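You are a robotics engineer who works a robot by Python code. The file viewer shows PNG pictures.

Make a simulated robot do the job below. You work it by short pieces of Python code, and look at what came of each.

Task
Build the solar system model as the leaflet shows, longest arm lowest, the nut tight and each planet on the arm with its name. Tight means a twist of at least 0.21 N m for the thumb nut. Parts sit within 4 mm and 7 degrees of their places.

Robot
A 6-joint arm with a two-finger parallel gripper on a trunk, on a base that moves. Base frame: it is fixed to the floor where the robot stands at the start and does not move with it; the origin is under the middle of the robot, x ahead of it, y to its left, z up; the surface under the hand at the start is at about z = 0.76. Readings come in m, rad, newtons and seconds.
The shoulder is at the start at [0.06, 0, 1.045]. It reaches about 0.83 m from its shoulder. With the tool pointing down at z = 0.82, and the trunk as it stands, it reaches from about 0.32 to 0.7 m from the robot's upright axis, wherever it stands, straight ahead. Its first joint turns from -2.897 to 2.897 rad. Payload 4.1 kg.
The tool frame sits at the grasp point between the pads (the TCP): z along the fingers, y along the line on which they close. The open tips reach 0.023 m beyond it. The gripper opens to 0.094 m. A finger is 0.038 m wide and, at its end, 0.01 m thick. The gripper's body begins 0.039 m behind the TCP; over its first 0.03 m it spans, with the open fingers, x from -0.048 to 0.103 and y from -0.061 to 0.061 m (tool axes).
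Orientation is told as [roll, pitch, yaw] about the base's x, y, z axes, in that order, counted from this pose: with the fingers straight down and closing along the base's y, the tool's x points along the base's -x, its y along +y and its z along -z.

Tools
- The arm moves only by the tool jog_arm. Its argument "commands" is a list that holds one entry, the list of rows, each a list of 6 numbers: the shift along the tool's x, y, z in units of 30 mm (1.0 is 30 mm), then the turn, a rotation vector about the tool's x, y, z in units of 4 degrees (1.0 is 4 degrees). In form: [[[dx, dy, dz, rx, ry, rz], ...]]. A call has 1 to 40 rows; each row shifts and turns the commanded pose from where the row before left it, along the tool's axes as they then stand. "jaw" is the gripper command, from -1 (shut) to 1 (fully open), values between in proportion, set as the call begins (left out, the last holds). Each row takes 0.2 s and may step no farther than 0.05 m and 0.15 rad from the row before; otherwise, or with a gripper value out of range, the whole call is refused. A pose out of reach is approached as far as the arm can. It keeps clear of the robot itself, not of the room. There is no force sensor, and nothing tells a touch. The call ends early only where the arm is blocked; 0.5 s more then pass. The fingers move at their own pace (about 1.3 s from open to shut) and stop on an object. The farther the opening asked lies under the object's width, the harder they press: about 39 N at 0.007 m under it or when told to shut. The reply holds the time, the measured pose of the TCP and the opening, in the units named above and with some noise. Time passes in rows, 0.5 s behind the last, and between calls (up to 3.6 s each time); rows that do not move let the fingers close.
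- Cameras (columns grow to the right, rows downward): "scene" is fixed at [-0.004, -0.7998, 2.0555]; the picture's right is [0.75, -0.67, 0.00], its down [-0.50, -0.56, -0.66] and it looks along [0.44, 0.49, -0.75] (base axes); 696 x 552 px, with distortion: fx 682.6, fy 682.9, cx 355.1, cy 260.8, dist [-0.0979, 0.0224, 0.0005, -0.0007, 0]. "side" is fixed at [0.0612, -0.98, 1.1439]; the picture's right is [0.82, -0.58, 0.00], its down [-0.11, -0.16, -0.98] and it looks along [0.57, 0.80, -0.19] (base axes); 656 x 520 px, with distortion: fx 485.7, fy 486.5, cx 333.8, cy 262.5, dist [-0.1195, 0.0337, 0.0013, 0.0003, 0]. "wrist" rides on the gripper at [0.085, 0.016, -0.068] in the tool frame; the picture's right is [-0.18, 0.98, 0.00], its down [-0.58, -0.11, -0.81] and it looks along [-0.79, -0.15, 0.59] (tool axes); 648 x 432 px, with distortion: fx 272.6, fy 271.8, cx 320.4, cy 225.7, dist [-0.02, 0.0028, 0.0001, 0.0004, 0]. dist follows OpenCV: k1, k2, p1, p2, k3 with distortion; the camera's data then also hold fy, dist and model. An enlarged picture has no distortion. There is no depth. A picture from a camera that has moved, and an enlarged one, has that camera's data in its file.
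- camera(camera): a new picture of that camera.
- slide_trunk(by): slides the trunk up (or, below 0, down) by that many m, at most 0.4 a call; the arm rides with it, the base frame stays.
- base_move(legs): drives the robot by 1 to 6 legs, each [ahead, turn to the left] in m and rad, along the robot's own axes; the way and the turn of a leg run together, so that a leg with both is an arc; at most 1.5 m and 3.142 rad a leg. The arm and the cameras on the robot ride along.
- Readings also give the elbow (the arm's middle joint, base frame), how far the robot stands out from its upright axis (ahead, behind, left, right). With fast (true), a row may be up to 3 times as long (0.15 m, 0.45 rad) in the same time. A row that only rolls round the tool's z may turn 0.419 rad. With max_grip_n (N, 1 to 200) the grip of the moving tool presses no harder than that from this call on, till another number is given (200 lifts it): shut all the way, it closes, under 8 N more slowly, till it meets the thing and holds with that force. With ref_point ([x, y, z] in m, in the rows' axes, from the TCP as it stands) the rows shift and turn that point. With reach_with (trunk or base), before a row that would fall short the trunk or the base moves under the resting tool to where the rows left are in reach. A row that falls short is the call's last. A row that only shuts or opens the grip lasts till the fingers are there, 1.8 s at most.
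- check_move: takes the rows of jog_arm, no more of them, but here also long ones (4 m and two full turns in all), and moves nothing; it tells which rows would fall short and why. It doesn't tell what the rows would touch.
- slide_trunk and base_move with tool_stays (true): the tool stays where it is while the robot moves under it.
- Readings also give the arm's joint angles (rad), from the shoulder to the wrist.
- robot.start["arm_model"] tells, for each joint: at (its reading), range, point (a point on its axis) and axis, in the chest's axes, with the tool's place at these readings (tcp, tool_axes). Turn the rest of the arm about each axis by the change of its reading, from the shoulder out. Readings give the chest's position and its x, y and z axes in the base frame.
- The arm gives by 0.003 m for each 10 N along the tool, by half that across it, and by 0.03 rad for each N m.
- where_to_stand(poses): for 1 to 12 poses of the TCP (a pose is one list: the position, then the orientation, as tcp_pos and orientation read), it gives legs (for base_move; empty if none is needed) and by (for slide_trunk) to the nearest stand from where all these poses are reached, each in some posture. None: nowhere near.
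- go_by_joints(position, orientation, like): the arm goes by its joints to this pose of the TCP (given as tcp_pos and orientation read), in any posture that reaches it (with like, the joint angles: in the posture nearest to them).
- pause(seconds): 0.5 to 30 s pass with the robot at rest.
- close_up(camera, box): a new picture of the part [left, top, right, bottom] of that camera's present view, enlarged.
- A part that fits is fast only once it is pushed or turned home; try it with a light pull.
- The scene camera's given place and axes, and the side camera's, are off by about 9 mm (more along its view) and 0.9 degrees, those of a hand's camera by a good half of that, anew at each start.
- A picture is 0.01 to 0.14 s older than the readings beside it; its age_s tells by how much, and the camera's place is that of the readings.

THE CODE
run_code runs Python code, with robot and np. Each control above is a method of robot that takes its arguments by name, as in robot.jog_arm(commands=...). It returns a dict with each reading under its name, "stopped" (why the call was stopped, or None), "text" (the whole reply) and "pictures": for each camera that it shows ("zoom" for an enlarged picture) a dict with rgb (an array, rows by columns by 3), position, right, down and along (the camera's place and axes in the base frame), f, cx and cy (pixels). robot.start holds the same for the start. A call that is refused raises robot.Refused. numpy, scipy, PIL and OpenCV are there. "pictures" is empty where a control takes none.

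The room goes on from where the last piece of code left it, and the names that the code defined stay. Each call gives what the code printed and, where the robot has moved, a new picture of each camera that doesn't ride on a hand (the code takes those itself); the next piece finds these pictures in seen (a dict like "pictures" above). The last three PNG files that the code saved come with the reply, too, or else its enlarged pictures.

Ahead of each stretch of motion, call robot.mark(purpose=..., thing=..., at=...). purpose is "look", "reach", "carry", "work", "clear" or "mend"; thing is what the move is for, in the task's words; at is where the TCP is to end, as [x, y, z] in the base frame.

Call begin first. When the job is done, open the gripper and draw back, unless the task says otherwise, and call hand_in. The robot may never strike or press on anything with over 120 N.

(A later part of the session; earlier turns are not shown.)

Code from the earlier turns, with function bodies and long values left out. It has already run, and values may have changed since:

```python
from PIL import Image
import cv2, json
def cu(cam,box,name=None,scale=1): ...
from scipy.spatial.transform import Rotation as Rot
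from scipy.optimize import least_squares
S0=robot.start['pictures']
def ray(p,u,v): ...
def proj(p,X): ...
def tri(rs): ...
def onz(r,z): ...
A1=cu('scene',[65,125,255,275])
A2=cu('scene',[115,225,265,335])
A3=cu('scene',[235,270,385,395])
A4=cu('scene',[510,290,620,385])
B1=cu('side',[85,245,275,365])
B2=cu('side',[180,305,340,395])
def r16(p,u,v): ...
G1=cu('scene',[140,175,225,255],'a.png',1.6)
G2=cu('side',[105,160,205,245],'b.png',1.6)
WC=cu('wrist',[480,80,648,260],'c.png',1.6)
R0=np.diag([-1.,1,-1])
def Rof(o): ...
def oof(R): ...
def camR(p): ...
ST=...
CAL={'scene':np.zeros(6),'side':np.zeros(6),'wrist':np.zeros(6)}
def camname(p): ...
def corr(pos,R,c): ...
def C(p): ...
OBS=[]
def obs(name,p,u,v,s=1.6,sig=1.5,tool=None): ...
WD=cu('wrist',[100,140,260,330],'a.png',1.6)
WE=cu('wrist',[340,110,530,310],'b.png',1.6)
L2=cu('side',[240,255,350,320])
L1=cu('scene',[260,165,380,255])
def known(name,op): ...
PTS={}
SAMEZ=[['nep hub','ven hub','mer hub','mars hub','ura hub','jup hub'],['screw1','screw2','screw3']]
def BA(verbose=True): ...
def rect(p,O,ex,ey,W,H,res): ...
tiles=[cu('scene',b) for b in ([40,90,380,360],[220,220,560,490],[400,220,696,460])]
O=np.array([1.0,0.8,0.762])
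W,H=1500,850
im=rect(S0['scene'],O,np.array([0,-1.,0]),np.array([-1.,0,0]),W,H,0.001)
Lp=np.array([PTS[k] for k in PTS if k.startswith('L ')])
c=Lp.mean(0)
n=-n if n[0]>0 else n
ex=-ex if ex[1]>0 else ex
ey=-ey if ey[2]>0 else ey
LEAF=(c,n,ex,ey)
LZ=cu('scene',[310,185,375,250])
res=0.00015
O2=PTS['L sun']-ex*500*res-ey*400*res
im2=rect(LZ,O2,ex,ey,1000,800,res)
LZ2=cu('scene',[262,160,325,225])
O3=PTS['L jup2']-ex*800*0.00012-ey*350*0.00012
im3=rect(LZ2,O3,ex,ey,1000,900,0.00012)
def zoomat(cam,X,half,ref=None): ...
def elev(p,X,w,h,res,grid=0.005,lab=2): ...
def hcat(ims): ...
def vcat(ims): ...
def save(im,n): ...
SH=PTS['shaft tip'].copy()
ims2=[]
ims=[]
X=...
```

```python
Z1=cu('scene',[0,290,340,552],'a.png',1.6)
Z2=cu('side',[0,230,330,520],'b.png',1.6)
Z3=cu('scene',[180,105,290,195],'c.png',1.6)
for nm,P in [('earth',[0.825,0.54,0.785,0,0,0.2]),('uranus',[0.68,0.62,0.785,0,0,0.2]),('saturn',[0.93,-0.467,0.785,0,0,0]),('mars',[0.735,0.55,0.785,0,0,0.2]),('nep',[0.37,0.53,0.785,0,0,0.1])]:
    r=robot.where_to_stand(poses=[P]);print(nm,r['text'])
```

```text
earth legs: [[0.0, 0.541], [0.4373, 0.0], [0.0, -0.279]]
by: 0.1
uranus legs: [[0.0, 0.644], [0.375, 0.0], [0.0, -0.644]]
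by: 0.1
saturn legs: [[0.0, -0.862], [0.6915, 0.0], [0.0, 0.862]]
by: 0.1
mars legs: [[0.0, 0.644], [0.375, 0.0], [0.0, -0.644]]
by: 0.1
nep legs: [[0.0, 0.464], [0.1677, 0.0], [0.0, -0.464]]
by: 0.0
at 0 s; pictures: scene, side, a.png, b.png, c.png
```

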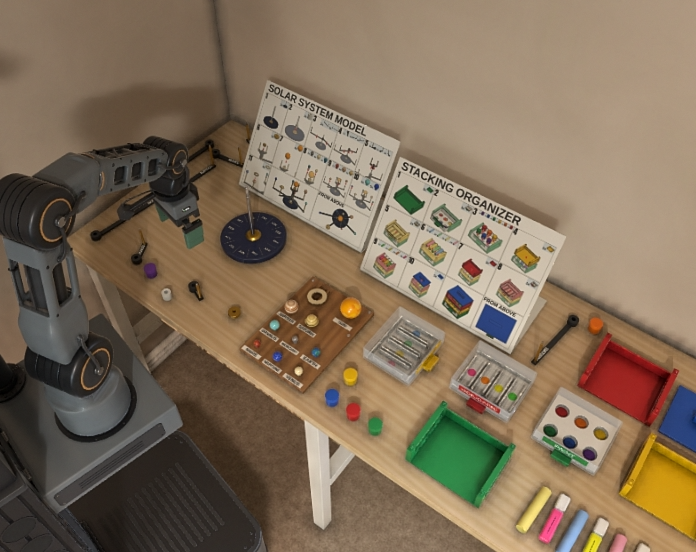

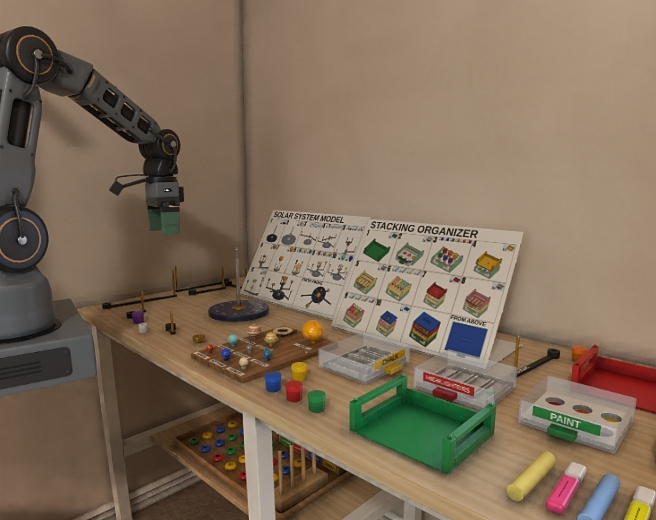

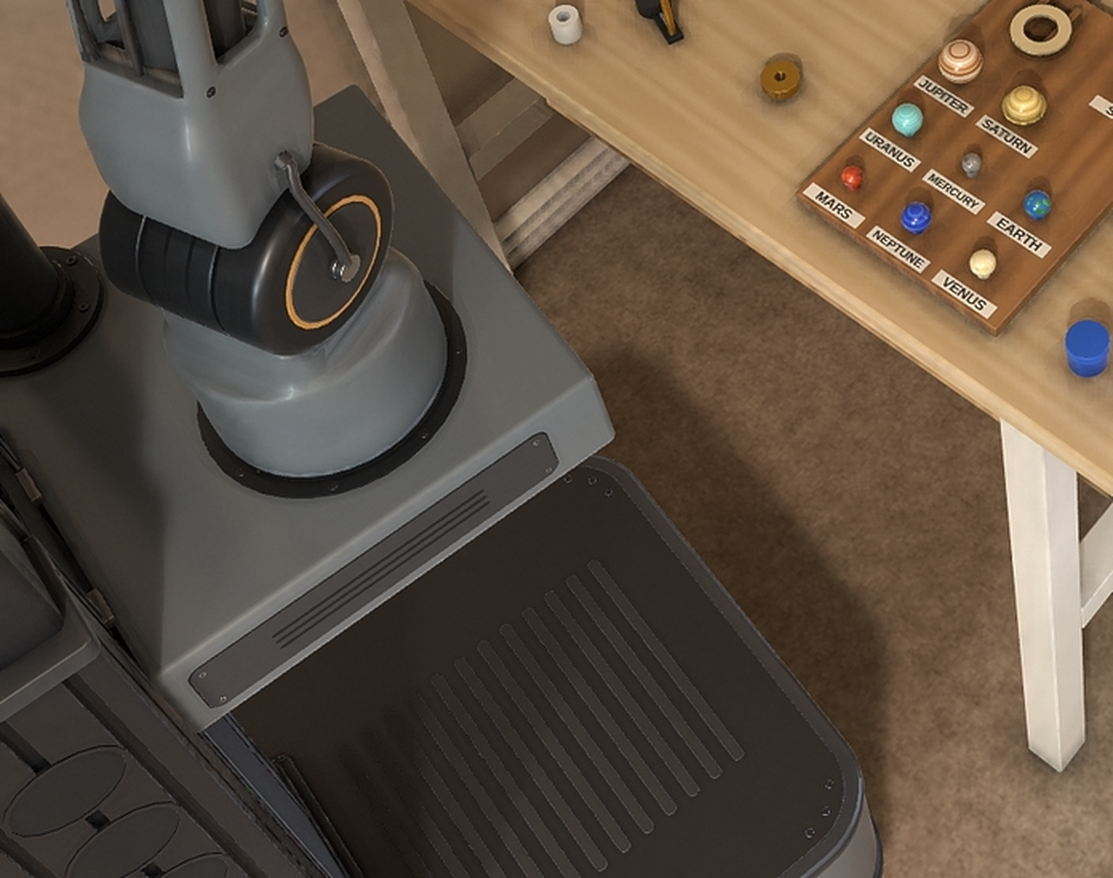

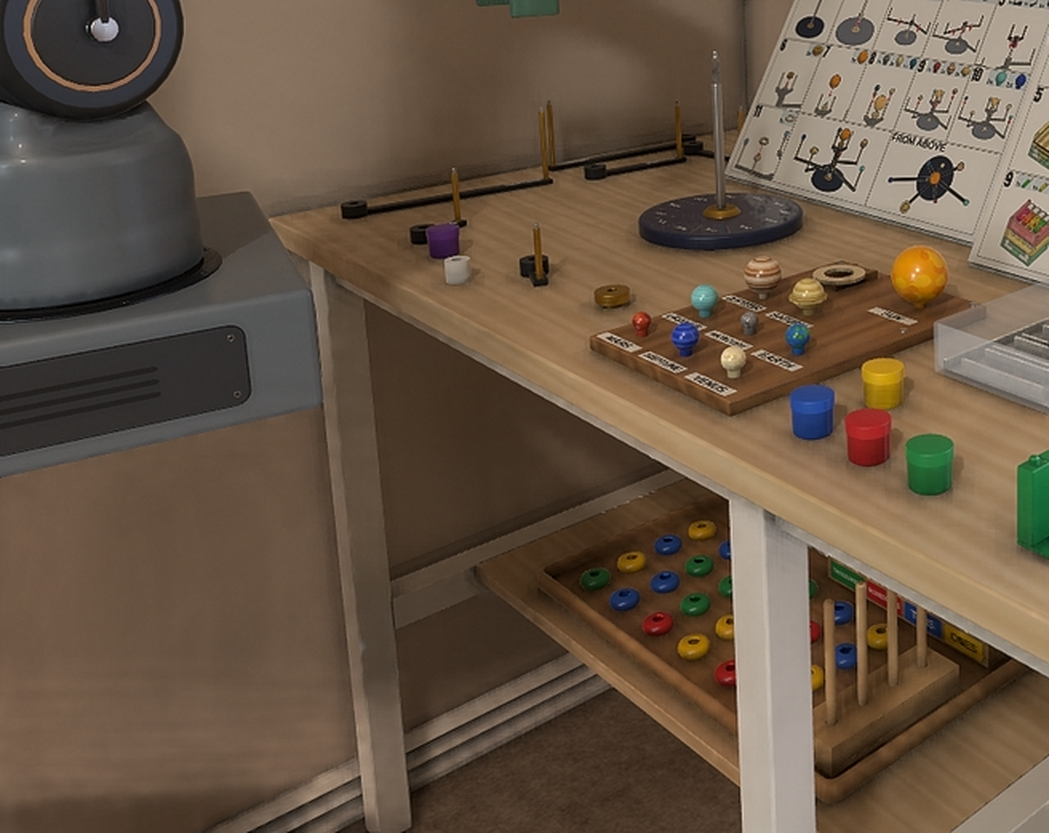

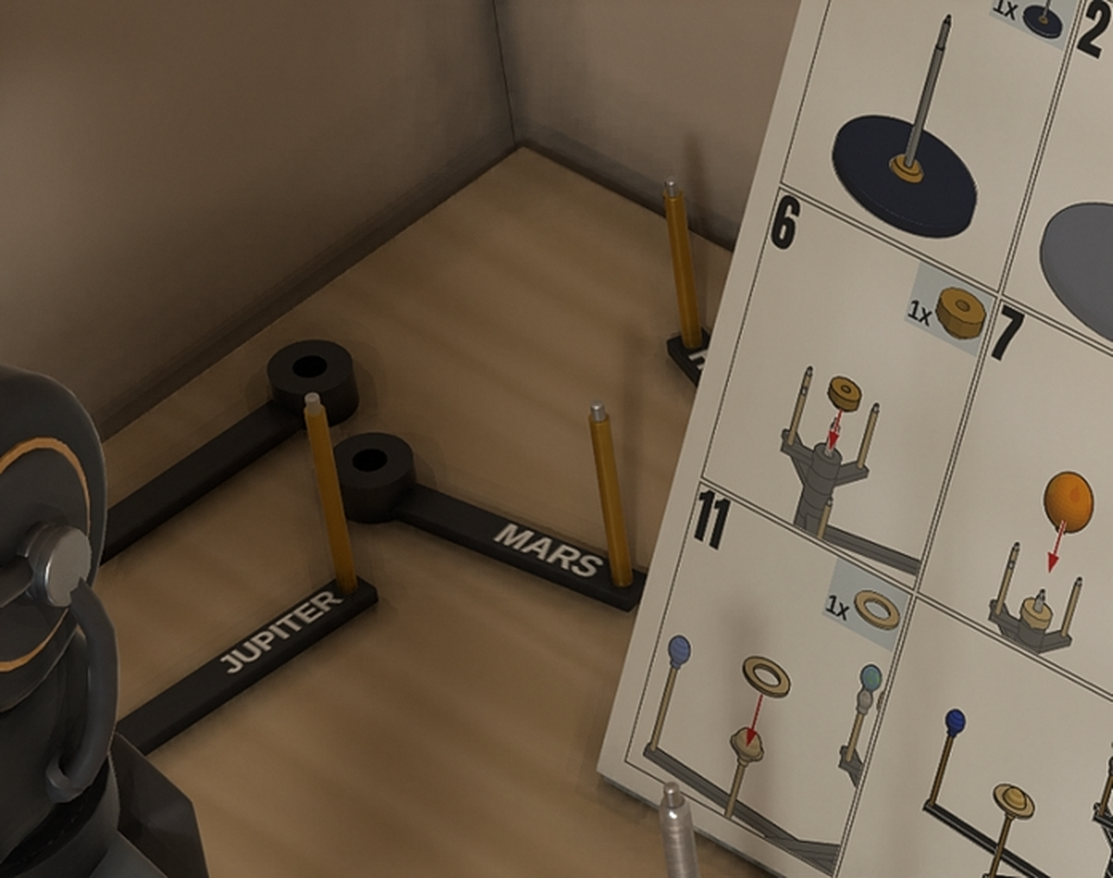

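```python
def R16(p,u,v): return r16(C(p),u,v)
def T2(a,b): 
    X,e=tri([R16(*a),R16(*b)]); return X,round(e[0]*2000,1)
print('chest top FR',T2((Z1,592,377),(Z2,311,289)))
print('chest bot FR',T2((Z1,613,439),(Z2,321,404)))
print('chest top FL',T2((Z1,356,85),(Z2,249,192)))
zt=T2((Z1,592,377),(Z2,311,289))[0][2]
print('chest top RR',onz(R16(Z1,162,671),zt))
for z in (0.2,0.25,0.3,0.35): print('base',z,onz(R16(Z1,640,480),z),onz(R16(Z1,848,745),z),onz(R16(Z1,600,456),z),onz(R16(Z1,865,800),z))
print('mid leg foot',onz(R16(Z1,1060,771),0),onz(R16(Z1,1028,748),0),onz(R16(Z1,1084,745),0))
TN=np.array([0.9795,0.2014,0]);TV=np.array([-0.2014,0.9795,0])
def uvw(X): return np.array([X@TN,X@TV,X[2]])
e1=onz(R16(Z1,430,5),0.76);e2=onz(R16(Z1,1100,460),0.76);print('edge',e1,e2,uvw(e1),uvw(e2))
c1=onz(R16(Z3,521,146),0.76);c2=onz(R16(Z3,110,440),0.76);c3=onz(R16(Z3,730,252),0.76);print('corner',uvw(c1),uvw(c2),uvw(c3))
c4=onz(R16(Z2,268,218),0.76);print('front left corner',c4,uvw(c4))
# wall corner line: scene and side planes
def plane(p,a,b):
    o,d1=R16(p,*a);_,d2=R16(p,*b);n=np.cross(d1,d2);return n/np.linalg.norm(n),o
n1,o1=plane(Z3,(493,0),(515,140))
n2,o2=plane(B1,(900,10),(905,180))
for z in (0.76,0.9):
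    X=np.linalg.solve(np.array([n1,n2,[0,0,1]]),[n1@o1,n2@o2,z]);print('wall corner',X,uvw(X))
c,n,ex,ey=LEAF
def onplane(r,c,n): o,d=r; return o+d*((c-o)@n)/(d@n)
for nm,(u,v) in dict(TL=(268,80),TR=(400,139),BL=(240,183),BR=(361,251)).items():
    X=onplane(ray(C(S0['scene']),u,v),c,n);print(nm,X,uvw(X))
# left leg, shelf
for u0 in (0.37,0.38,0.39):
    X=onplane(R16(Z2,400,600),TN*u0,TN);Y=onplane(R16(Z2,770,600),TN*u0,TN);print('legs',uvw(X),uvw(Y))
for u0 in (0.45,0.5,0.55):
    print('shelf',uvw(onplane(R16(Z2,475,568),TN*u0,TN)),uvw(onplane(R16(Z2,738,760),TN*u0,TN)))
```

```text
chest top FR (array([ 0.1787, -0.102 ,  0.877 ]), np.float64(0.4))
chest bot FR (array([ 0.1774, -0.1033,  0.8011]), np.float64(1.0))
chest top FL (array([0.1781, 0.1925, 0.877 ]), np.float64(0.8))
chest top RR [-0.0962 -0.1011  0.877 ]
base 0.2 [0.2626 0.1812 0.2   ] [ 0.2606 -0.1442  0.2   ] [0.248  0.2265 0.2   ] [ 0.2439 -0.1907  0.2   ]
base 0.25 [0.2552 0.1546 0.25  ] [ 0.2534 -0.162   0.25  ] [0.241  0.1987 0.25  ] [ 0.237  -0.2073  0.25  ]
base 0.3 [0.2479 0.128  0.3   ] [ 0.2461 -0.1798  0.3   ] [0.2341 0.1709 0.3   ] [ 0.2302 -0.2238  0.3   ]
base 0.35 [0.2405 0.1014 0.35  ] [ 0.2388 -0.1975  0.35  ] [0.2271 0.1431 0.35  ] [ 0.2233 -0.2403  0.35  ]
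mid leg foot [ 0.4242 -0.2251  0.    ] [ 0.4154 -0.1886  0.    ] [ 0.4569 -0.2217  0.    ]
edge [0.2764 0.3235 0.76  ] [ 0.4124 -0.3035  0.76  ] [0.3359 0.2612 0.76  ] [ 0.3428 -0.3803  0.76  ]
corner [0.9789 0.5118 0.76  ] [0.7976 0.5107 0.76  ] [0.9792 0.4231 0.76  ]
front left corner [0.2272 0.5683 0.76  ] [0.337  0.5109 0.76  ]
wall corner [0.854  0.6985 0.76  ] [0.9772 0.5122 0.76  ]
wall corner [0.8621 0.714  0.9   ] [0.9883 0.5257 0.9   ]
TL [0.8475 0.4659 1.0244] [0.924  0.2856 1.0244]
TR [0.9328 0.0625 1.0283] [ 0.9263 -0.1267  1.0283]
BL [0.7026 0.4346 0.77  ] [0.7758 0.2842 0.77  ]
BR [0.7851 0.0289 0.7684] [ 0.7749 -0.1298  0.7684]
legs [0.37   0.3324 0.3685] [ 0.37   -0.3096  0.639 ]
legs [0.38   0.3586 0.3529] [ 0.38   -0.2964  0.6288]
legs [0.39   0.3848 0.3373] [ 0.39   -0.2831  0.6187]
shelf [0.45   0.3261 0.3733] [ 0.45   -0.1512  0.3868]
shelf [0.5    0.4384 0.3066] [ 0.5    -0.0803  0.3212]
shelf [0.55   0.5508 0.2399] [ 0.55   -0.0093  0.2557]
at 0 s; pictures: none, as the robot has not moved
```

```python
from scipy.spatial.transform import Slerp
AM=robot.start['arm_model']
JI=[0,1,3,4,5,6]
def FK(q,base=(0,0,0),zc=1.045):
    "tool pose and joint points for 7 joint readings; base=(x,y,heading)"
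    R=np.eye(3);t=np.zeros(3);pts=[]
    for i in JI:
        a=np.array(AM['axis'][i]);a=a/np.linalg.norm(a);p=np.array(AM['point'][i])
        pts.append(R@p+t)
        Ri=Rot.from_rotvec(a*(q[i]-AM['at'][i])).as_matrix()
        t=t+R@(p-Ri@p);R=R@Ri
    Rb=Rot.from_euler('z',base[2]).as_matrix();tb=np.array([base[0],base[1],zc])
    return Rb@(R@np.array(AM['tcp'])+t)+tb, Rb@R@np.array(AM['tool_axes']).T, [Rb@p+tb for p in pts]
LO=np.array([r[0] for r in AM['range']]);HI=np.array([r[1] for r in AM['range']])
def IK(p,R,q0,base=(0,0,0),zc=1.045):
    def f(x):
        q=np.zeros(7);q[JI]=x;a,b,_=FK(q,base,zc)
        return np.r_[a-p,0.2*Rot.from_matrix(b@R.T).as_rotvec()]
    x0=np.clip(np.array(q0)[JI],LO[JI]+1e-4,HI[JI]-1e-4)
    s=least_squares(f,x0,bounds=(LO[JI],HI[JI]));q=np.zeros(7);q[JI]=s.x
    return q,np.linalg.norm(s.fun)
def Rz(a): return Rot.from_euler('z',a).as_matrix()
def Ry(deg,pitch=0): 
    "fingers down, turned by deg about the upright; pitch turns about the tool's y"
    return Rz(np.radians(deg))@R0@Rot.from_euler('y',np.radians(pitch)).as_matrix()
CMD={'p':np.array([0.3903,0.1609,1.0368]),'R':R0.copy()}
LOG=[]
def upd(r,quiet=False):
    ST.update(pos=np.array(r['tcp_pos']),R=Rof(r['orientation']),open=r['opening'],r=r)
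    e=ST['pos']-CMD['p'];er=Rot.from_matrix(ST['R']@CMD['R'].T).as_rotvec()
    LOG.append(dict(t=r['time'],pos=ST['pos'],R=ST['R'],cp=CMD['p'].copy(),cR=CMD['R'].copy(),q=r['joint angles'],op=r['opening']))
    if not quiet:
        print('t',r['time'],'tcp',ST['pos'],'ori',np.round(np.degrees(r['orientation']),2),'open',r['opening'],'| off mm',np.round(e*1000,1),'mrad',np.round(er*1000,1),'| q',r['joint angles'],'chest',r['chest position'],'base',r['robot x, y, heading'],'stopped',r['stopped'])
    if r['stopped']: print(r['text'])
def path(wps,v=0.045,w=0.135,blend=0.03,acc=0.018,vend=None,start=None):
    "smooth list of poses through the waypoints [(p,R),...] with rounded corners"
    P=[(CMD['p'],CMD['R']) if start is None else start]+[(np.array(p,float),R) for p,R in wps]
    k=v/w
    seg=[max(np.linalg.norm(P[i+1][0]-P[i][0]),k*Rot.from_matrix(P[i][1].T@P[i+1][1]).magnitude(),1e-6) for i in range(len(P)-1)]
    s=np.r_[0,np.cumsum(seg)];L=s[-1];sl=Slerp(s,Rot.from_matrix(np.array([R for _,R in P])));Pp=np.array([p for p,_ in P])
    def at(x): return np.array([np.interp(x,s,Pp[:,j]) for j in range(3)]).T
    def pose(x):
        b=min(blend,x,L-x)
        if b<1e-5: return at(x),sl(min(max(x,0),L)).as_matrix()
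        xs=np.clip(np.linspace(x-b,x+b,15),0,L); return at(xs).mean(0),sl(xs).mean().as_matrix()
    n=1
    while True:
        st=np.array([min(v,acc*(i+1),(acc*(n-i) if vend is None else vend+acc*(n-1-i))) for i in range(n)])
        if st.sum()>=L-1e-9: break
        n+=1
    xs=np.cumsum(st)*L/st.sum();xs[-1]=L
    return [pose(x) for x in xs]
def rows_of(poses,start=None):
    p,R=(CMD['p'],CMD['R']) if start is None else start;rows=[]
    for q,Q in poses:
        rows.append([float(x) for x in np.r_[R.T@(q-p)/0.03,np.degrees(Rot.from_matrix(R.T@Q).as_rotvec())/4]]);p,R=q,Q
    return rows
def jaw_of(w): return float(np.clip(w/0.094*2-1,-1,1))
def run(poses,w=None,quiet=False,**kw):
    assert len(poses)<=40,len(poses)
    a=dict(commands=[rows_of(poses)],**kw)
    if w is not None: a['jaw']=jaw_of(w)
    r=robot.jog_arm(**a)
    CMD['p'],CMD['R']=poses[-1][0].copy(),poses[-1][1].copy()
    upd(r,quiet);return r
def hold(n=1): return [(CMD['p'].copy(),CMD['R'].copy())]*n
def chk(poses): print(len(poses),'rows:',robot.check_move(commands=[rows_of(poses)])['text'])
def curbase():
    r=ST['r'];ax=np.array(r['chest axes']);c=r['chest position'];return (c[0],c[1],np.arctan2(ax[0][1],ax[0][0])),c[2]
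def sim(poses,base=None,zc=None,q=None,every=1):
    b,z=curbase();base=b if base is None else base;zc=z if zc is None else zc
    q=np.array(ST['r']['joint angles']) if q is None else q;out=[]
    for p,R in poses:
        q,e=IK(p,R,q,base,zc);out.append((q,e))
    Q=np.array([o[0] for o in out]);print('IK worst err',round(max(o[1] for o in out),4),'qmin',Q.min(0).round(2),'qmax',Q.max(0).round(2),'last',q.round(2))
    return q
ps=path([([0.3414,0.2303,0.84],Ry(0))]);chk(ps);sim(ps)
ps2=path([([0.3414,0.2303,0.84],Ry(0)),([0.3414,0.2303,0.79],Ry(0))]);chk(ps2);sim(ps2)
for r_ in (0.55,0.58,0.6,0.62,0.63,0.64):
    print(r_,IK(np.array([0.06+r_,0,0.785]),R0,[0,1,0,1,0,1,0]))
```

```text
7 rows: every row is in reach
IK worst err 0.0 qmin [-0.69  0.09  0.    2.06 -0.    0.46  0.47] qmax [-0.47  0.5   0.    2.19  0.    0.99  0.69] last [-0.69  0.5   0.    2.18 -0.    0.46  0.69]
8 rows: every row is in reach
IK worst err 0.0 qmin [-0.69  0.09  0.    2.06 -0.    0.34  0.47] qmax [-0.47  0.65  0.    2.19  0.    0.99  0.69] last [-0.69  0.65  0.    2.15 -0.    0.34  0.69]
0.55 (array([-0.0002,  1.03  ,  0.    ,  1.3268, -0.    ,  0.7848,  0.0003]), np.float64(2.7143422862545457e-13))
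0.58 (array([-0.0002,  1.121 ,  0.    ,  1.1386, -0.    ,  0.8819,  0.0003]), np.float64(3.575834979638106e-10))
0.6 (array([-0.0002,  1.1941,  0.    ,  0.9898, -0.    ,  0.9576,  0.0003]), np.float64(4.3061767100158205e-11))
0.62 (array([-0.0002,  1.2853,  0.    ,  0.8064, -0.    ,  1.0498,  0.0003]), np.float64(1.8304873333201514e-11))
0.63 (array([-0.0002,  1.3442,  0.    ,  0.6893, -0.    ,  1.1081,  0.0003]), np.float64(5.468305332524135e-08))
0.64 (array([-0.0002,  1.4241,  0.    ,  0.5314, -0.    ,  1.186 ,  0.0003]), np.float64(9.302220379566704e-12))
at 0 s; pictures: scene, side
```

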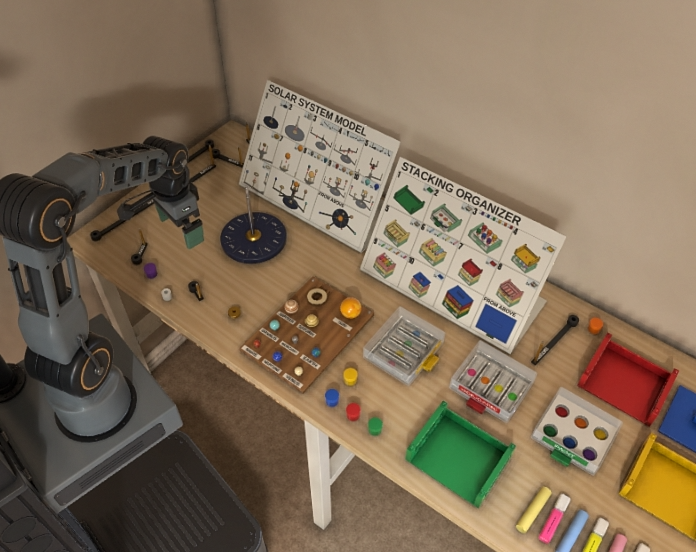

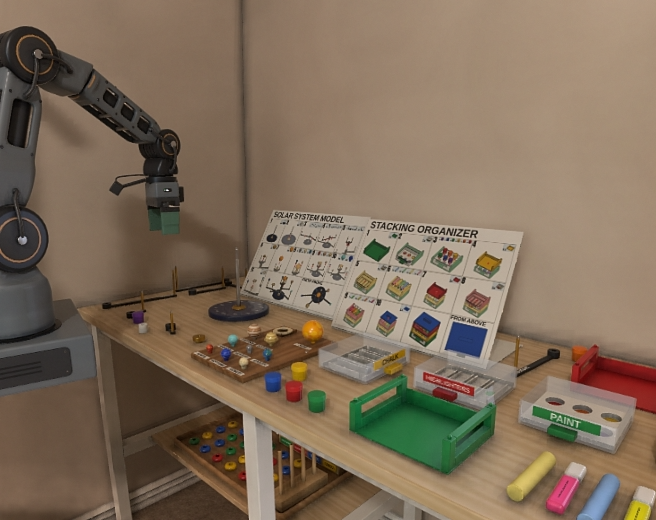

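```python
def cu(cam,box,name=None,scale=1):
    r=robot.close_up(camera=cam, box=[int(b) for b in box])
    z=r['pictures']['zoom']; z['tp']=ST['pos'].copy(); z['tR']=ST['R'].copy(); z['op']=ST['open']
    if name:
        im=Image.fromarray(z['rgb'])
        if scale!=1: im=im.resize((int(im.width*scale),int(im.height*scale)),Image.LANCZOS)
        im.save(name)
    return z
def obs(name,p,u,v,s=1.6,sig=1.5):
    u=(u+.5)/s-.5; v=(v+.5)/s-.5
    assert 'dist' not in p
    OBS.append(dict(name=name,cam=camname(p),xn=np.array([(u-p['cx'])/p['f'],(v-p['cy'])/p['f']]),pos=np.array(p['position'],float),R=camR(p),sig=sig/s/p['f'],
       tp=p['tp'],tR=p['tR'],op=p['op']))
TILES0=[cu('wrist',[x,y,x+135,y+90]) for y in (0,80,160) for x in (40,160,280,400,513)]
robot.mark(purpose='reach',thing='spacer',at=[0.3414,0.2303,0.791])
r=run(path([([0.3414,0.2303,0.84],Ry(0))]),w=0.046)
print(r['text'])
W1=robot.camera(camera='wrist')['pictures']['wrist'];save(cv2.resize(W1['rgb'],None,fx=2,fy=2,interpolation=cv2.INTER_CUBIC),'a.png')
print({k:(v if k!='rgb' else v.shape) for k,v in W1.items()})
G1=zoomat('scene',ST['pos']+[0,0,0.01],58);G2=zoomat('side',ST['pos']+[0,0,0.01],55)
def sv(p,n,s=1.6): Image.fromarray(p['rgb']).resize((int(p['rgb'].shape[1]*s),int(p['rgb'].shape[0]*s)),Image.LANCZOS).save(n)
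sv(G1,'b.png');sv(G2,'c.png')
```

```text
t 1.9 tcp [0.3418 0.2307 0.8387] ori [-0.11  0.   -0.06] open 0.0461 | off mm [ 0.4  0.4 -1.3] mrad [-2.  0. -1.] | q [-0.688, 0.501, 0.0, 2.18, -0.003, 0.463, 0.691] chest [0.0003, -0.0013, 1.0453] base [-0.0015, 0.0037, 0.001] stopped None
time: 1.9
tcp_pos: [0.3418, 0.2307, 0.8387]
orientation: [-0.002, 0.0, -0.001]
opening: 0.0461
joint angles: [-0.688, 0.501, 0.0, 2.18, -0.003, 0.463, 0.691]
elbow: [0.2003, 0.1128, 1.3036]
joints allow a turn about the tool's z of: [2.269, -3.665]
trunk travel left (down, up): [-0.475, 0.115]
robot x, y, heading: [-0.0015, 0.0037, 0.001]
stands out: [0.398, 0.255, 0.287, 0.268]
chest position: [0.0003, -0.0013, 1.0453]
chest axes: [[1.0, 0.0, 0.0], [0.0, 1.0, -0.0001], [0.0, 0.0001, 1.0]]
{'position': array([0.2557, 0.2481, 0.9072]), 'right': array([ 0.1839,  0.9829, -0.0019]), 'down': array([ 0.5808, -0.107 ,  0.8069]), 'along': array([ 0.793 , -0.1495, -0.5906]), 'f': 272.6, 'cx': 320.4, 'cy': 225.7, 'fy': 271.8, 'dist': array([-0.02  ,  0.0028,  0.0001,  0.0004,  0.    ]), 'model': 'radial', 'age_s': 0.027, 'rgb': (432, 648, 3)}
at 2 s; pictures: scene, side, a.png, b.png, c.png
```

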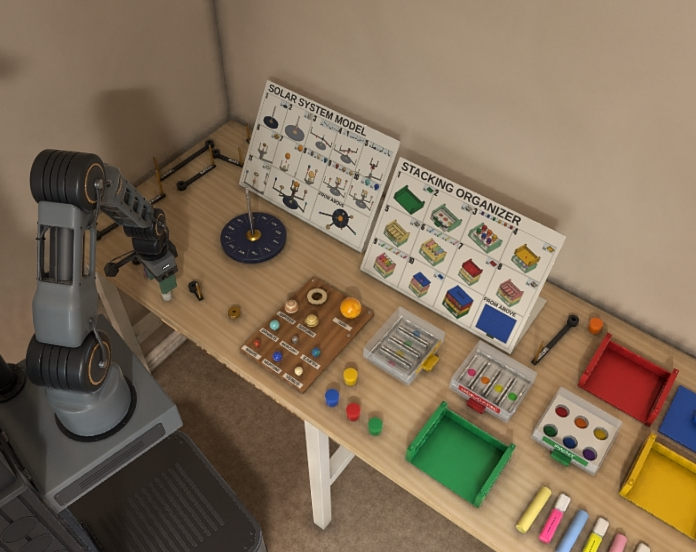

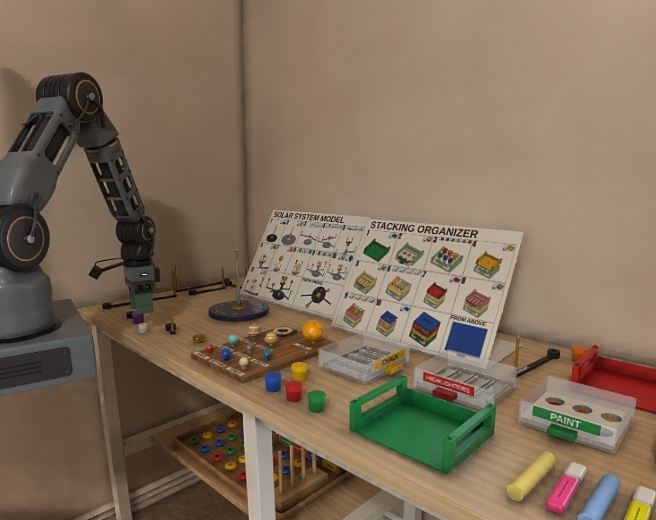

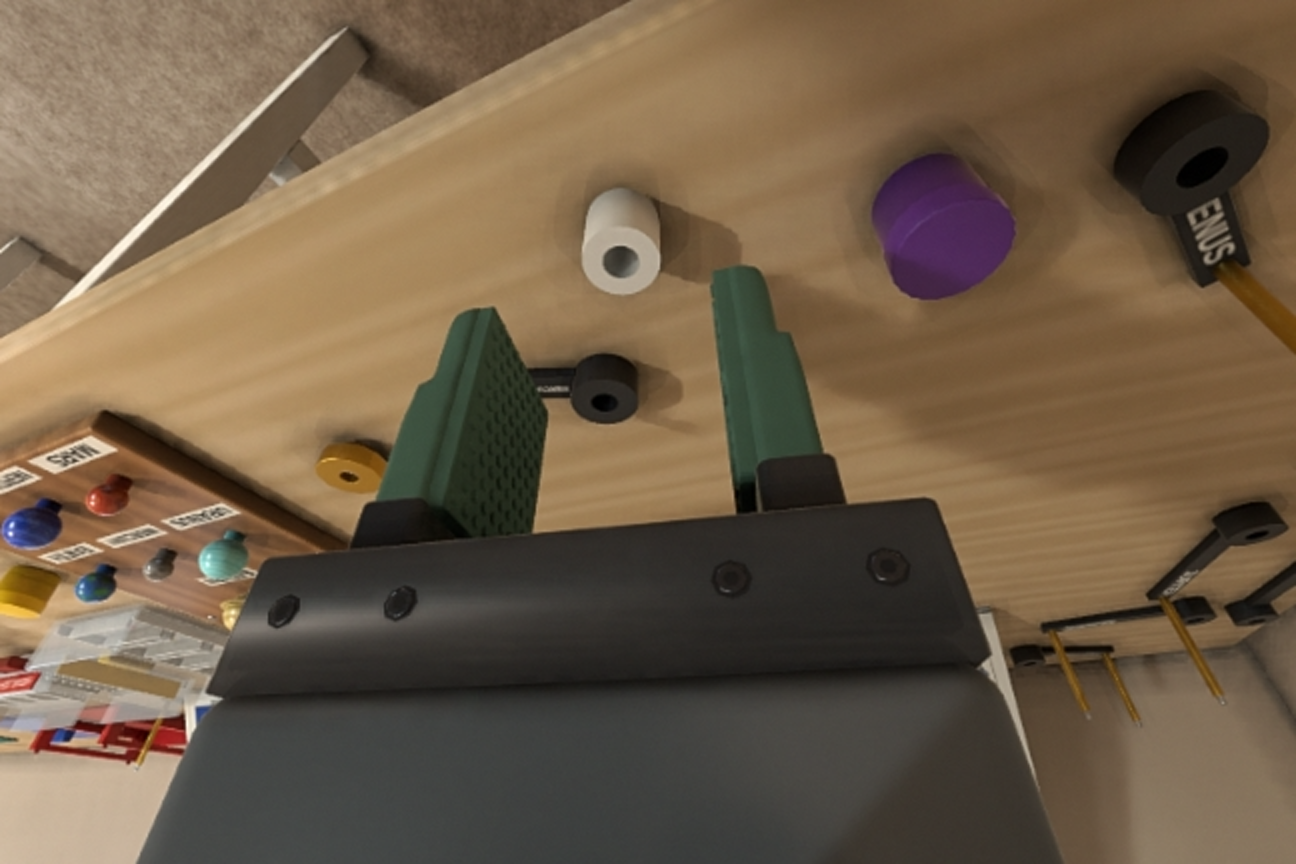

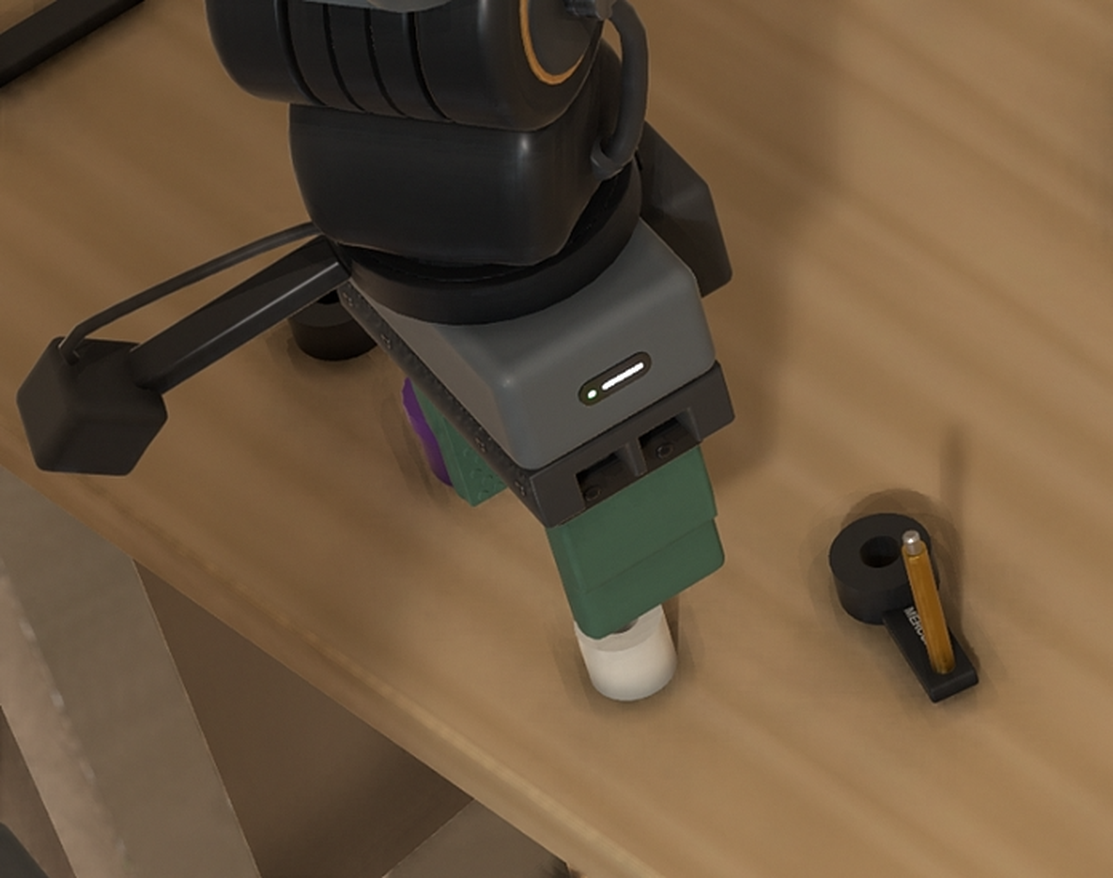

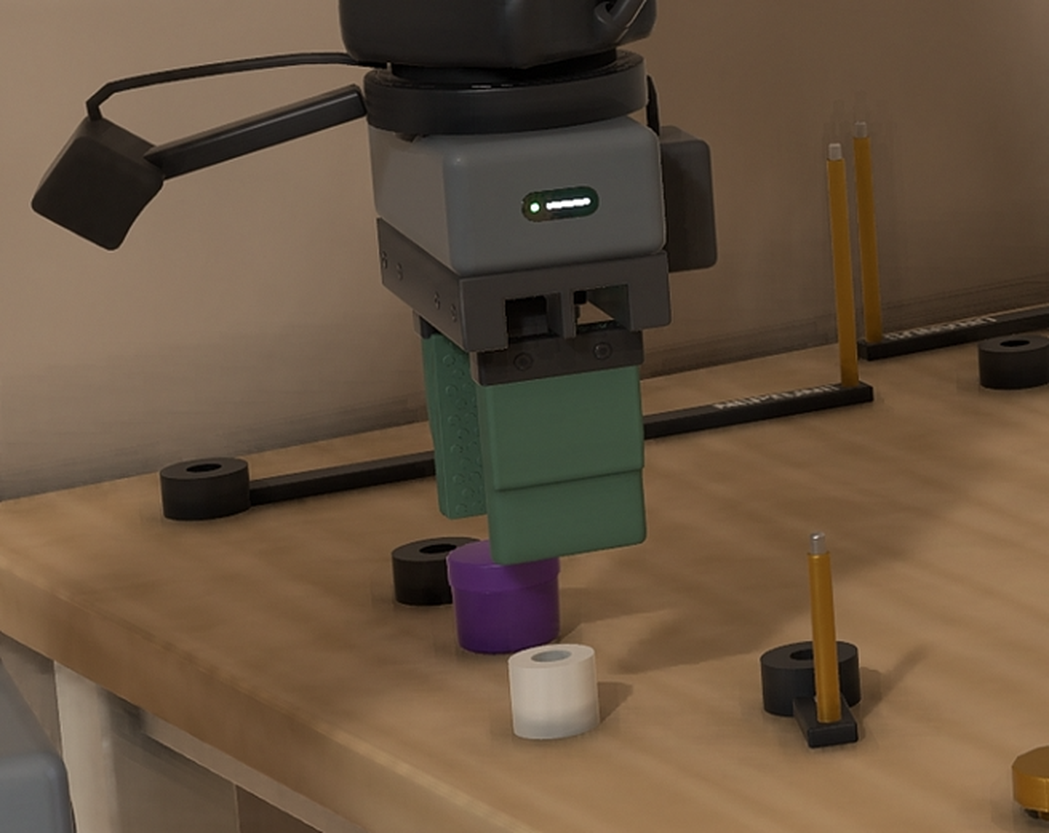

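```python
for i in range(3):
    w=robot.camera(camera='wrist');p=w['pictures']['wrist'];print(p['position'],p['right'],p['along'],p['age_s'],w['text'])
print(FK(ST['r']['joint angles'],*curbase())[0], oof(FK(ST['r']['joint angles'],*curbase())[1]))
WA=cu('wrist',[150,80,400,250],'a.png',1.6)
WB=cu('wrist',[0,200,150,320],'b.png',1.6)
WC=cu('wrist',[480,240,648,370],'c.png',1.6)
WF=cu('wrist',[520,30,648,150])
```

```text
[0.2557 0.2481 0.9072] [ 0.1839  0.9829 -0.0019] [ 0.793  -0.1495 -0.5906] 0.027 taken
[0.2557 0.2481 0.9072] [ 0.1839  0.9829 -0.0019] [ 0.793  -0.1495 -0.5906] 0.027 taken
[0.2557 0.2481 0.9072] [ 0.1839  0.9829 -0.0019] [ 0.793  -0.1495 -0.5906] 0.027 taken
[0.3412 0.2292 0.8391] [-0.0025  0.001  -0.0002]
at 2 s; pictures: a.png, b.png, c.png
```

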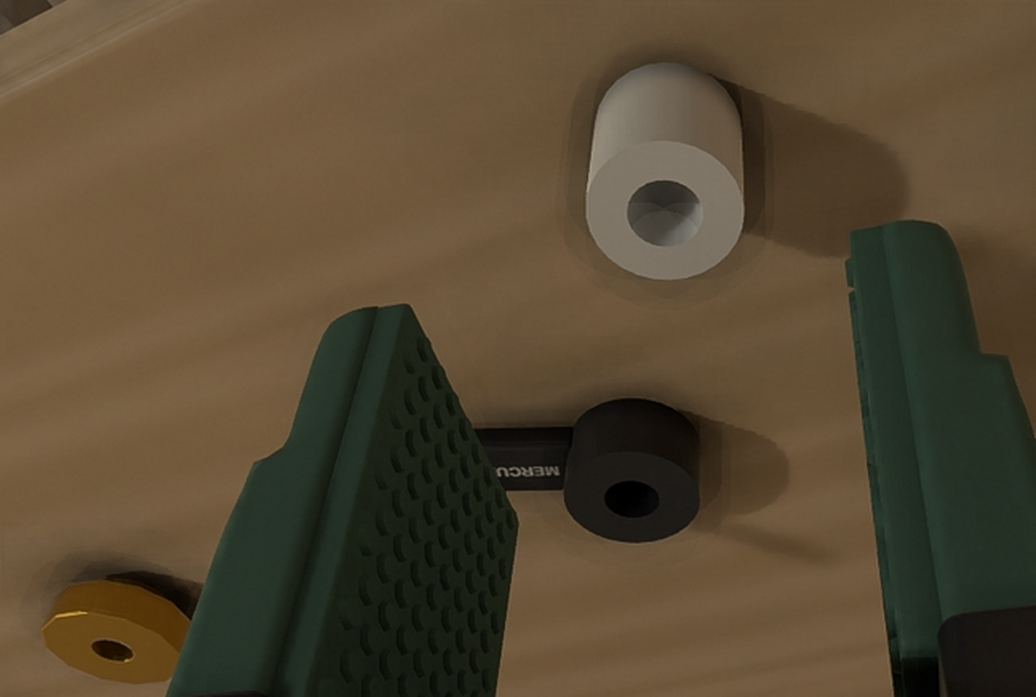

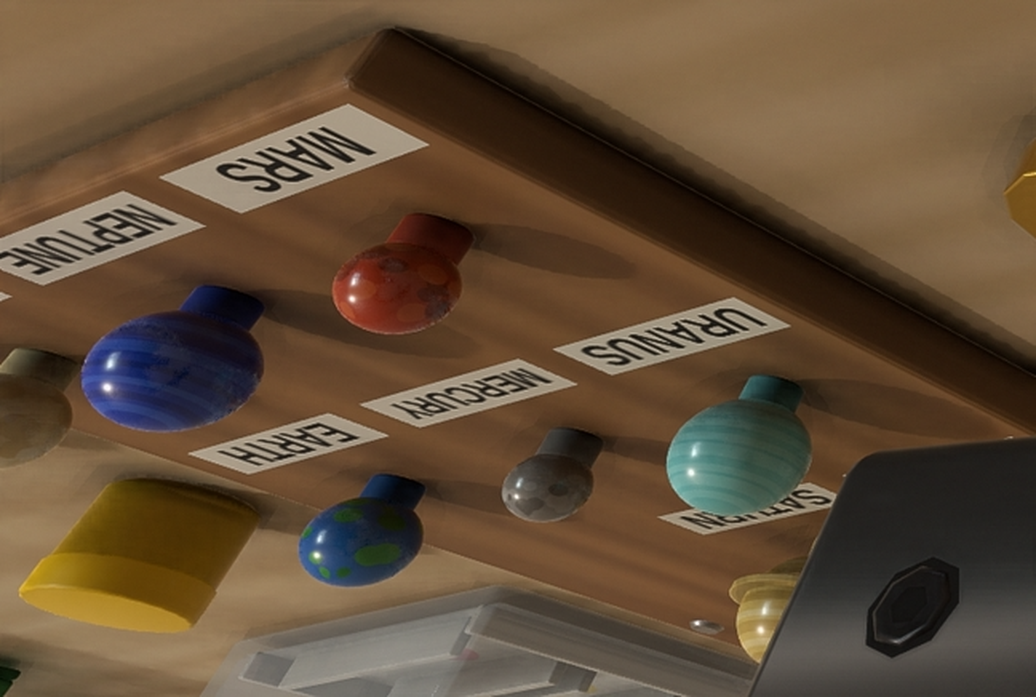

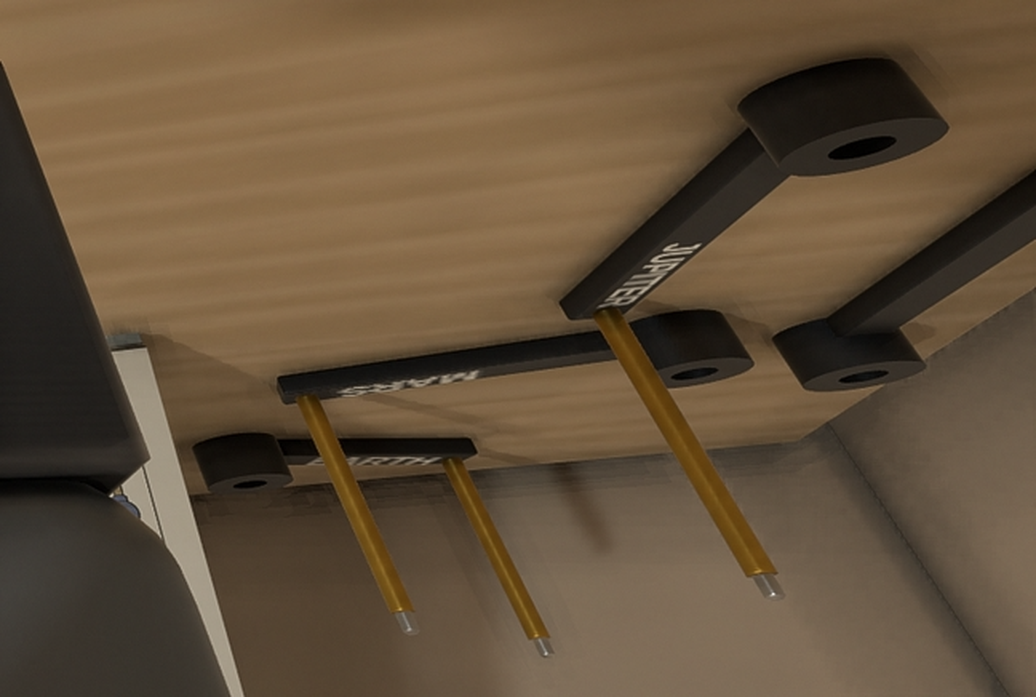

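```python
# ---- stops and refined bundle fit
STOPS={}
Rm0=R0.T@camR(S0['wrist']); tm0=np.array([0.0853,0.0165,-0.0685])
def key(tp): return tuple(np.round(tp,4))
def addstop(p):
    k=key(p['tp']); s=STOPS.setdefault(k,dict(tp=p['tp'],tR=p['tR'],d=np.zeros(6),cam=None))
    if camname(p)=='wrist': s['cam']=(np.array(p['position'],float),camR(p))
    return s
def prior_pose(s):
    if s['cam'] is None: return s['tp'],s['tR']
    R=Rot.from_matrix(np.array([s['tR'],s['cam'][1]@Rm0.T])).mean().as_matrix()
    return 0.5*(s['tp']+s['cam'][0]-R@tm0),R
def toolpose(p):
    s=addstop(p); a,R=prior_pose(s); return a+s['d'][:3],Rot.from_rotvec(s['d'][3:]).as_matrix()@R
def C(p):
    n=camname(p)
    if n=='wrist':
        if 'tp' not in p: p.update(tp=ST['pos'].copy(),tR=ST['R'].copy(),op=ST['open'])
        a,R=toolpose(p); pos,R=corr(a+R@tm0,R@Rm0,CAL[n])
    else: pos,R=corr(np.array(p['position'],float),camR(p),CAL[n])
    q=dict(p); q.update(position=pos,right=R[:,0],down=R[:,1],along=R[:,2]); return q
def BA(show=(),big=2.5):
    for o in OBS:
        s=STOPS.setdefault(key(o['tp']),dict(tp=o['tp'],tR=o['tR'],d=np.zeros(6),cam=None))
        if o['cam']=='wrist': s['cam']=(o['pos'],o['R'])
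    cnt={}
    for o in OBS: cnt[o['name']]=cnt.get(o['name'],0)+1
    names=sorted(n for n in cnt if cnt[n]>=2 and n[:2]!='K:'); idx={n:i for i,n in enumerate(names)}
    use=[o for o in OBS if o['name'] in idx or o['name'][:2]=='K:']
    sk=sorted({key(o['tp']) for o in use if o['cam']=='wrist' or o['name'][:2] in('T:','F:','K:')}); si={k:i for i,k in enumerate(sk)}
    pp=[prior_pose(STOPS[k]) for k in sk]; SP=np.array([a for a,_ in pp]); SR=np.array([b for _,b in pp])
    for n in names:
        if n in PTS: continue
        rs=[]
        for o in use:
            if o['name']!=n: continue
            pos,R=corr(o['pos'],o['R'],CAL[o['cam']]); d=R@np.r_[o['xn'],1]; d/=np.linalg.norm(d)
            if n[:2] in('T:','F:'): pos=o['tR'].T@(pos-o['tp']); d=o['tR'].T@d
            rs.append((pos,d))
        PTS[n]=tri(rs)[0]
    cams=['scene','side','wrist'];ns=len(sk)
    x0=np.r_[np.concatenate([CAL[c] for c in cams]),np.concatenate([STOPS[k]['d'] for k in sk]),np.ravel([PTS[n] for n in names])]
    ci=np.array([cams.index(o['cam']) for o in use]); oi=np.array([si.get(key(o['tp']),0) for o in use]); pi=np.array([idx.get(o['name'],0) for o in use])
    isK=np.array([o['name'][:2]=='K:' for o in use]); isT=np.array([o['name'][:2] in('T:','F:','K:') for o in use]); isW=ci==2
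    KX=np.array([known(o['name'],o['op']) if o['name'][:2]=='K:' else np.array([0,-(o['op']-0.0938)/2,0]) if o['name'][:2]=='F:' else np.zeros(3) for o in use])
    OP=np.array([o['pos'] for o in use]);OR=np.array([o['R'] for o in use]);XN=np.array([o['xn'] for o in use]);SG=np.array([o['sig'] for o in use])
    def res(x,det=False):
        cal=x[:18].reshape(3,6); D=x[18:18+6*ns].reshape(-1,6); P=x[18+6*ns:].reshape(-1,3)
        tp=(SP+D[:,:3])[oi]; tR=(Rot.from_rotvec(D[:,3:]).as_matrix()@SR)[oi]
        X=np.where(isK[:,None],0,P[pi])+KX; X=np.where(isT[:,None],tp+np.einsum('nij,nj->ni',tR,X),X)
        cp=np.where(isW[:,None],tp+tR@tm0,OP); cR=np.where(isW[:,None,None],tR@Rm0,OR)
        dR=Rot.from_rotvec(cal[:,3:]).as_matrix()[ci]
        c=np.einsum('nji,nj->ni',dR,np.einsum('nji,nj->ni',cR,X-cp)-cal[ci,:3])
        r=(c[:,:2]/c[:,2:]-XN)/SG[:,None]
        if det: return r
        out=[r.ravel(),(D[:,:3]/0.0004).ravel(),(D[:,3:]/0.001).ravel()]
        for i,k in enumerate((1,1,.55)): out+= [cal[i,:3]/(np.array([.005,.005,.009])*k),cal[i,3:]/(np.radians(.6)*k)]
        g=lambda n:P[idx[n]]
        for grp in SAMEZ:
            z=np.array([g(n)[2] for n in grp if n in idx])
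            if len(z)>1: out.append((z-z.mean())/0.0002)
        s=[g('T:s%d'%i) for i in (1,2,3,4)]
        out.append(np.array([s[0][1]+s[3][1],s[1][1]+s[2][1]]+[s[i][j]-s[0][j] for i in(1,2,3) for j in(0,2)])/0.0001)
        a,b=g('F:a'),g('F:b'); out.append(np.array([a[0]+b[0],a[1]-b[1],a[2]-b[2]])/0.0002)
        return np.concatenate(out)
    sol=least_squares(res,x0,x_scale=0.001,loss='soft_l1',f_scale=2,max_nfev=25)
    x=sol.x; sd=np.sqrt(np.diag(np.linalg.inv(sol.jac.T@sol.jac)))
    for i,c in enumerate(cams):
        CAL[c]=x[6*i:6*i+6].copy(); print(c,np.round(CAL[c][:3]*1000,1),np.round(np.degrees(CAL[c][3:]),3),'sd',np.round(sd[6*i:6*i+3]*1000,1),np.round(np.degrees(sd[6*i+3:6*i+6]),2))
    for k in sk: STOPS[k]['d']=x[18+6*si[k]:24+6*si[k]].copy()
    print('last stop',np.round(STOPS.get(key(ST['pos']),{'d':np.zeros(6)})['d']*1000,2))
    for n in names:
        j=18+6*ns+3*idx[n]; PTS[n]=x[j:j+3].copy()
        if show=='all' or n in show: print(n,PTS[n],np.round(sd[j:j+3]*1000,1))
    for o,r in zip(use,res(x,True)):
        if np.abs(r).max()>big: print('  big',o['name'],o['cam'],o['tp'],r.round(1))
    print('cost',round(sol.cost,1),len(use))
def led(p):
    "centre of the green lamp in an enlarged picture"
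    a,R=toolpose(p);u,v=proj(C(p),a+R@PTS['T:led']);k=p['f']/np.linalg.norm(C(p)['position']-a)*0.001
    im=p['rgb'].astype(float);H,W=im.shape[:2];jj,ii=np.meshgrid(np.arange(W),np.arange(H))
    g=im[...,1];m=((g>170)&(np.hypot(jj-u,ii-v)<5*k)).astype(np.uint8)
    n,lab,st,cen=cv2.connectedComponentsWithStats(m);best=None
    for i in range(1,n):
        if st[i,2]<3.5*k and st[i,3]<3.5*k and st[i,4]>3:
            d=np.hypot(*(cen[i]-[u,v]))
            if best is None or d<best[0]: best=(d,i)
    if best is None: return None
    mm=cv2.dilate((lab==best[1]).astype(np.uint8),np.ones((3,3)))>0;w=np.clip(g-100,0,None)*mm
    c=np.array([(w*jj).sum(),(w*ii).sum()])/w.sum();return c,(c-[u,v])/k
def addled():
    for cam in('scene','side'):
        p=zoomat(cam,ST['pos']+ST['R']@PTS['T:led'],45);r=led(p)
        if r is not None: obs('T:led',p,*r[0],s=1,sig=0.5);print(cam,'lamp off mm',r[1].round(2))
        else: print(cam,'no lamp')
addled()
for k,u,v in [('spacer',665,213),('mer hub',631,499),('nut',112,650)]: obs(k,WA,u,v,sig=1.5)
obs('K:i-+',WA,409,302,sig=6);obs('K:i--',WA,520,520,sig=6);obs('K:i++',WA,849,229,sig=6)
for k,u,v in [('jup hub',862,147),('mars hub',695,373),('ura hub',863,376),('earth hub',249,484)]: obs(k,WC,u,v,sig=2)
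for k,u,v in [('jup tip',776,597),('mars tip',411,632),('earth tip',547,655)]: obs(k,WC,u,v,sig=4)
for k,u,v in [('mars',398,288),('neptune',174,370),('earth',361,542),('mercury',548,487),('uranus',739,456)]: obs(k,WB,u,v,sig=3)
obs('screw3',WB,706,626,sig=3)
obs('K:o-+',G2,498,565,sig=4);obs('K:o--',G2,648,546,sig=4);obs('K:o-+',G1,592,641,sig=4);obs('K:o--',G1,726,566,sig=4)
obs('F:a',G2,523,361);obs('F:b',G2,602,351)
SAMEZ[0].append('earth hub')
# label corners
LAB={'mars':dict(A3=[(99,527),(216,605),(193,627),(77,548)],B2=[(121,427),(205,464),(179,474),(94,437)],WA=[(511,118),(397,180),(369,147),(482,81)],WB=[(429,145),(241,213),(160,177),(349,104)]),
'uranus':dict(A3=[(223,404),(341,480),(321,502),(203,425)],WA=[(644,286),(536,336),(516,310),(625,260)],WB=[(791,325),(613,374),(554,349),(738,297)]),
'mercury':dict(A3=[(364,496),(484,574),(464,596),(343,517)],B2=[(380,424),(472,460),(448,469),(355,432)],WA=[(519,343),(422,388),(401,366),(497,320)],WB=[(578,384),(412,427),(361,405),(523,359)]),
'earth':dict(A3=[(510,590),(632,669),(611,692),(488,612)],B2=[(492,469),(594,510),(569,521),(466,479)],WA=[(404,396),(319,438),(295,417),(382,375)],WB=[(388,435),(247,475),(189,453),(332,414)])}
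WA0=[o for o in OBS if o['name']=='mars' and o['cam']=='wrist'][0]
WAstart=dict(position=WA0['pos'],right=WA0['R'][:,0],down=WA0['R'][:,1],along=WA0['R'][:,2],f=607.2,cx=661.3,cy=460.2,tp=WA0['tp'],tR=WA0['tR'],op=WA0['op'])
for p in (A1,A2,A3,A4,B1,B2): p.update(tp=WA0['tp'],tR=WA0['tR'],op=WA0['op'])
for k,d in LAB.items():
    for pn,pts in d.items():
        p={'A3':A3,'B2':B2,'WA':WAstart,'WB':WB}[pn]
        for i,(u,v) in enumerate(pts): obs('lab %s%d'%(k,i),p,u,v,sig=1.5 if pn!='B2' else 2)
SAMEZ.append(['lab %s%d'%(k,i) for k in LAB for i in range(4)])
BA(show=['spacer','shaft tip','nep hub','mer hub','nut','earth hub','earth tip','T:led','lab mars0','ura hub'])
```

```text
scene lamp off mm [-0.24 -0.5 ]
side lamp off mm [ 0.04 -0.57]
scene [-1.1  7.1 -0.4] [-0.084  0.734 -0.459] sd [2.5 2.2 3.6] [0.09 0.1  0.12]
side [ 6.2 -2.2  7.9] [ 0.785 -0.068  0.146] sd [2.5 1.4 2.9] [0.07 0.12 0.09]
wrist [ 5.5  2.4 -6.2] [ 0.373 -0.261  0.057] sd [0.3 0.3 0.5] [0.09 0.12 0.09]
last stop [ 0.1   0.01  0.13  0.12  0.36 -0.25]
T:led [ 0.0064 -0.0487 -0.0747] [0.2 0.4 0.4]
earth tip [0.8345 0.5769 0.8271] [2.7 2.4 1.5]
lab mars0 [ 0.3966 -0.0107  0.7713] [0.7 0.7 0.6]
mer hub [0.4046 0.2099 0.7734] [0.5 0.5 0.7]
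nep hub [0.3054 0.5235 0.7735] [1.1 1.7 0.7]
nut [0.433  0.0811 0.7733] [0.6 0.6 0.7]
shaft tip [0.6101 0.247  0.9461] [1.3 1.9 1.4]
spacer [0.3412 0.2307 0.7795] [0.6 0.4 0.8]
ura hub [0.7348 0.6351 0.7734] [1.8 1.9 0.7]
cost 43.8 201
at 2 s; pictures: 090_zoom.png, 091_zoom.png
```

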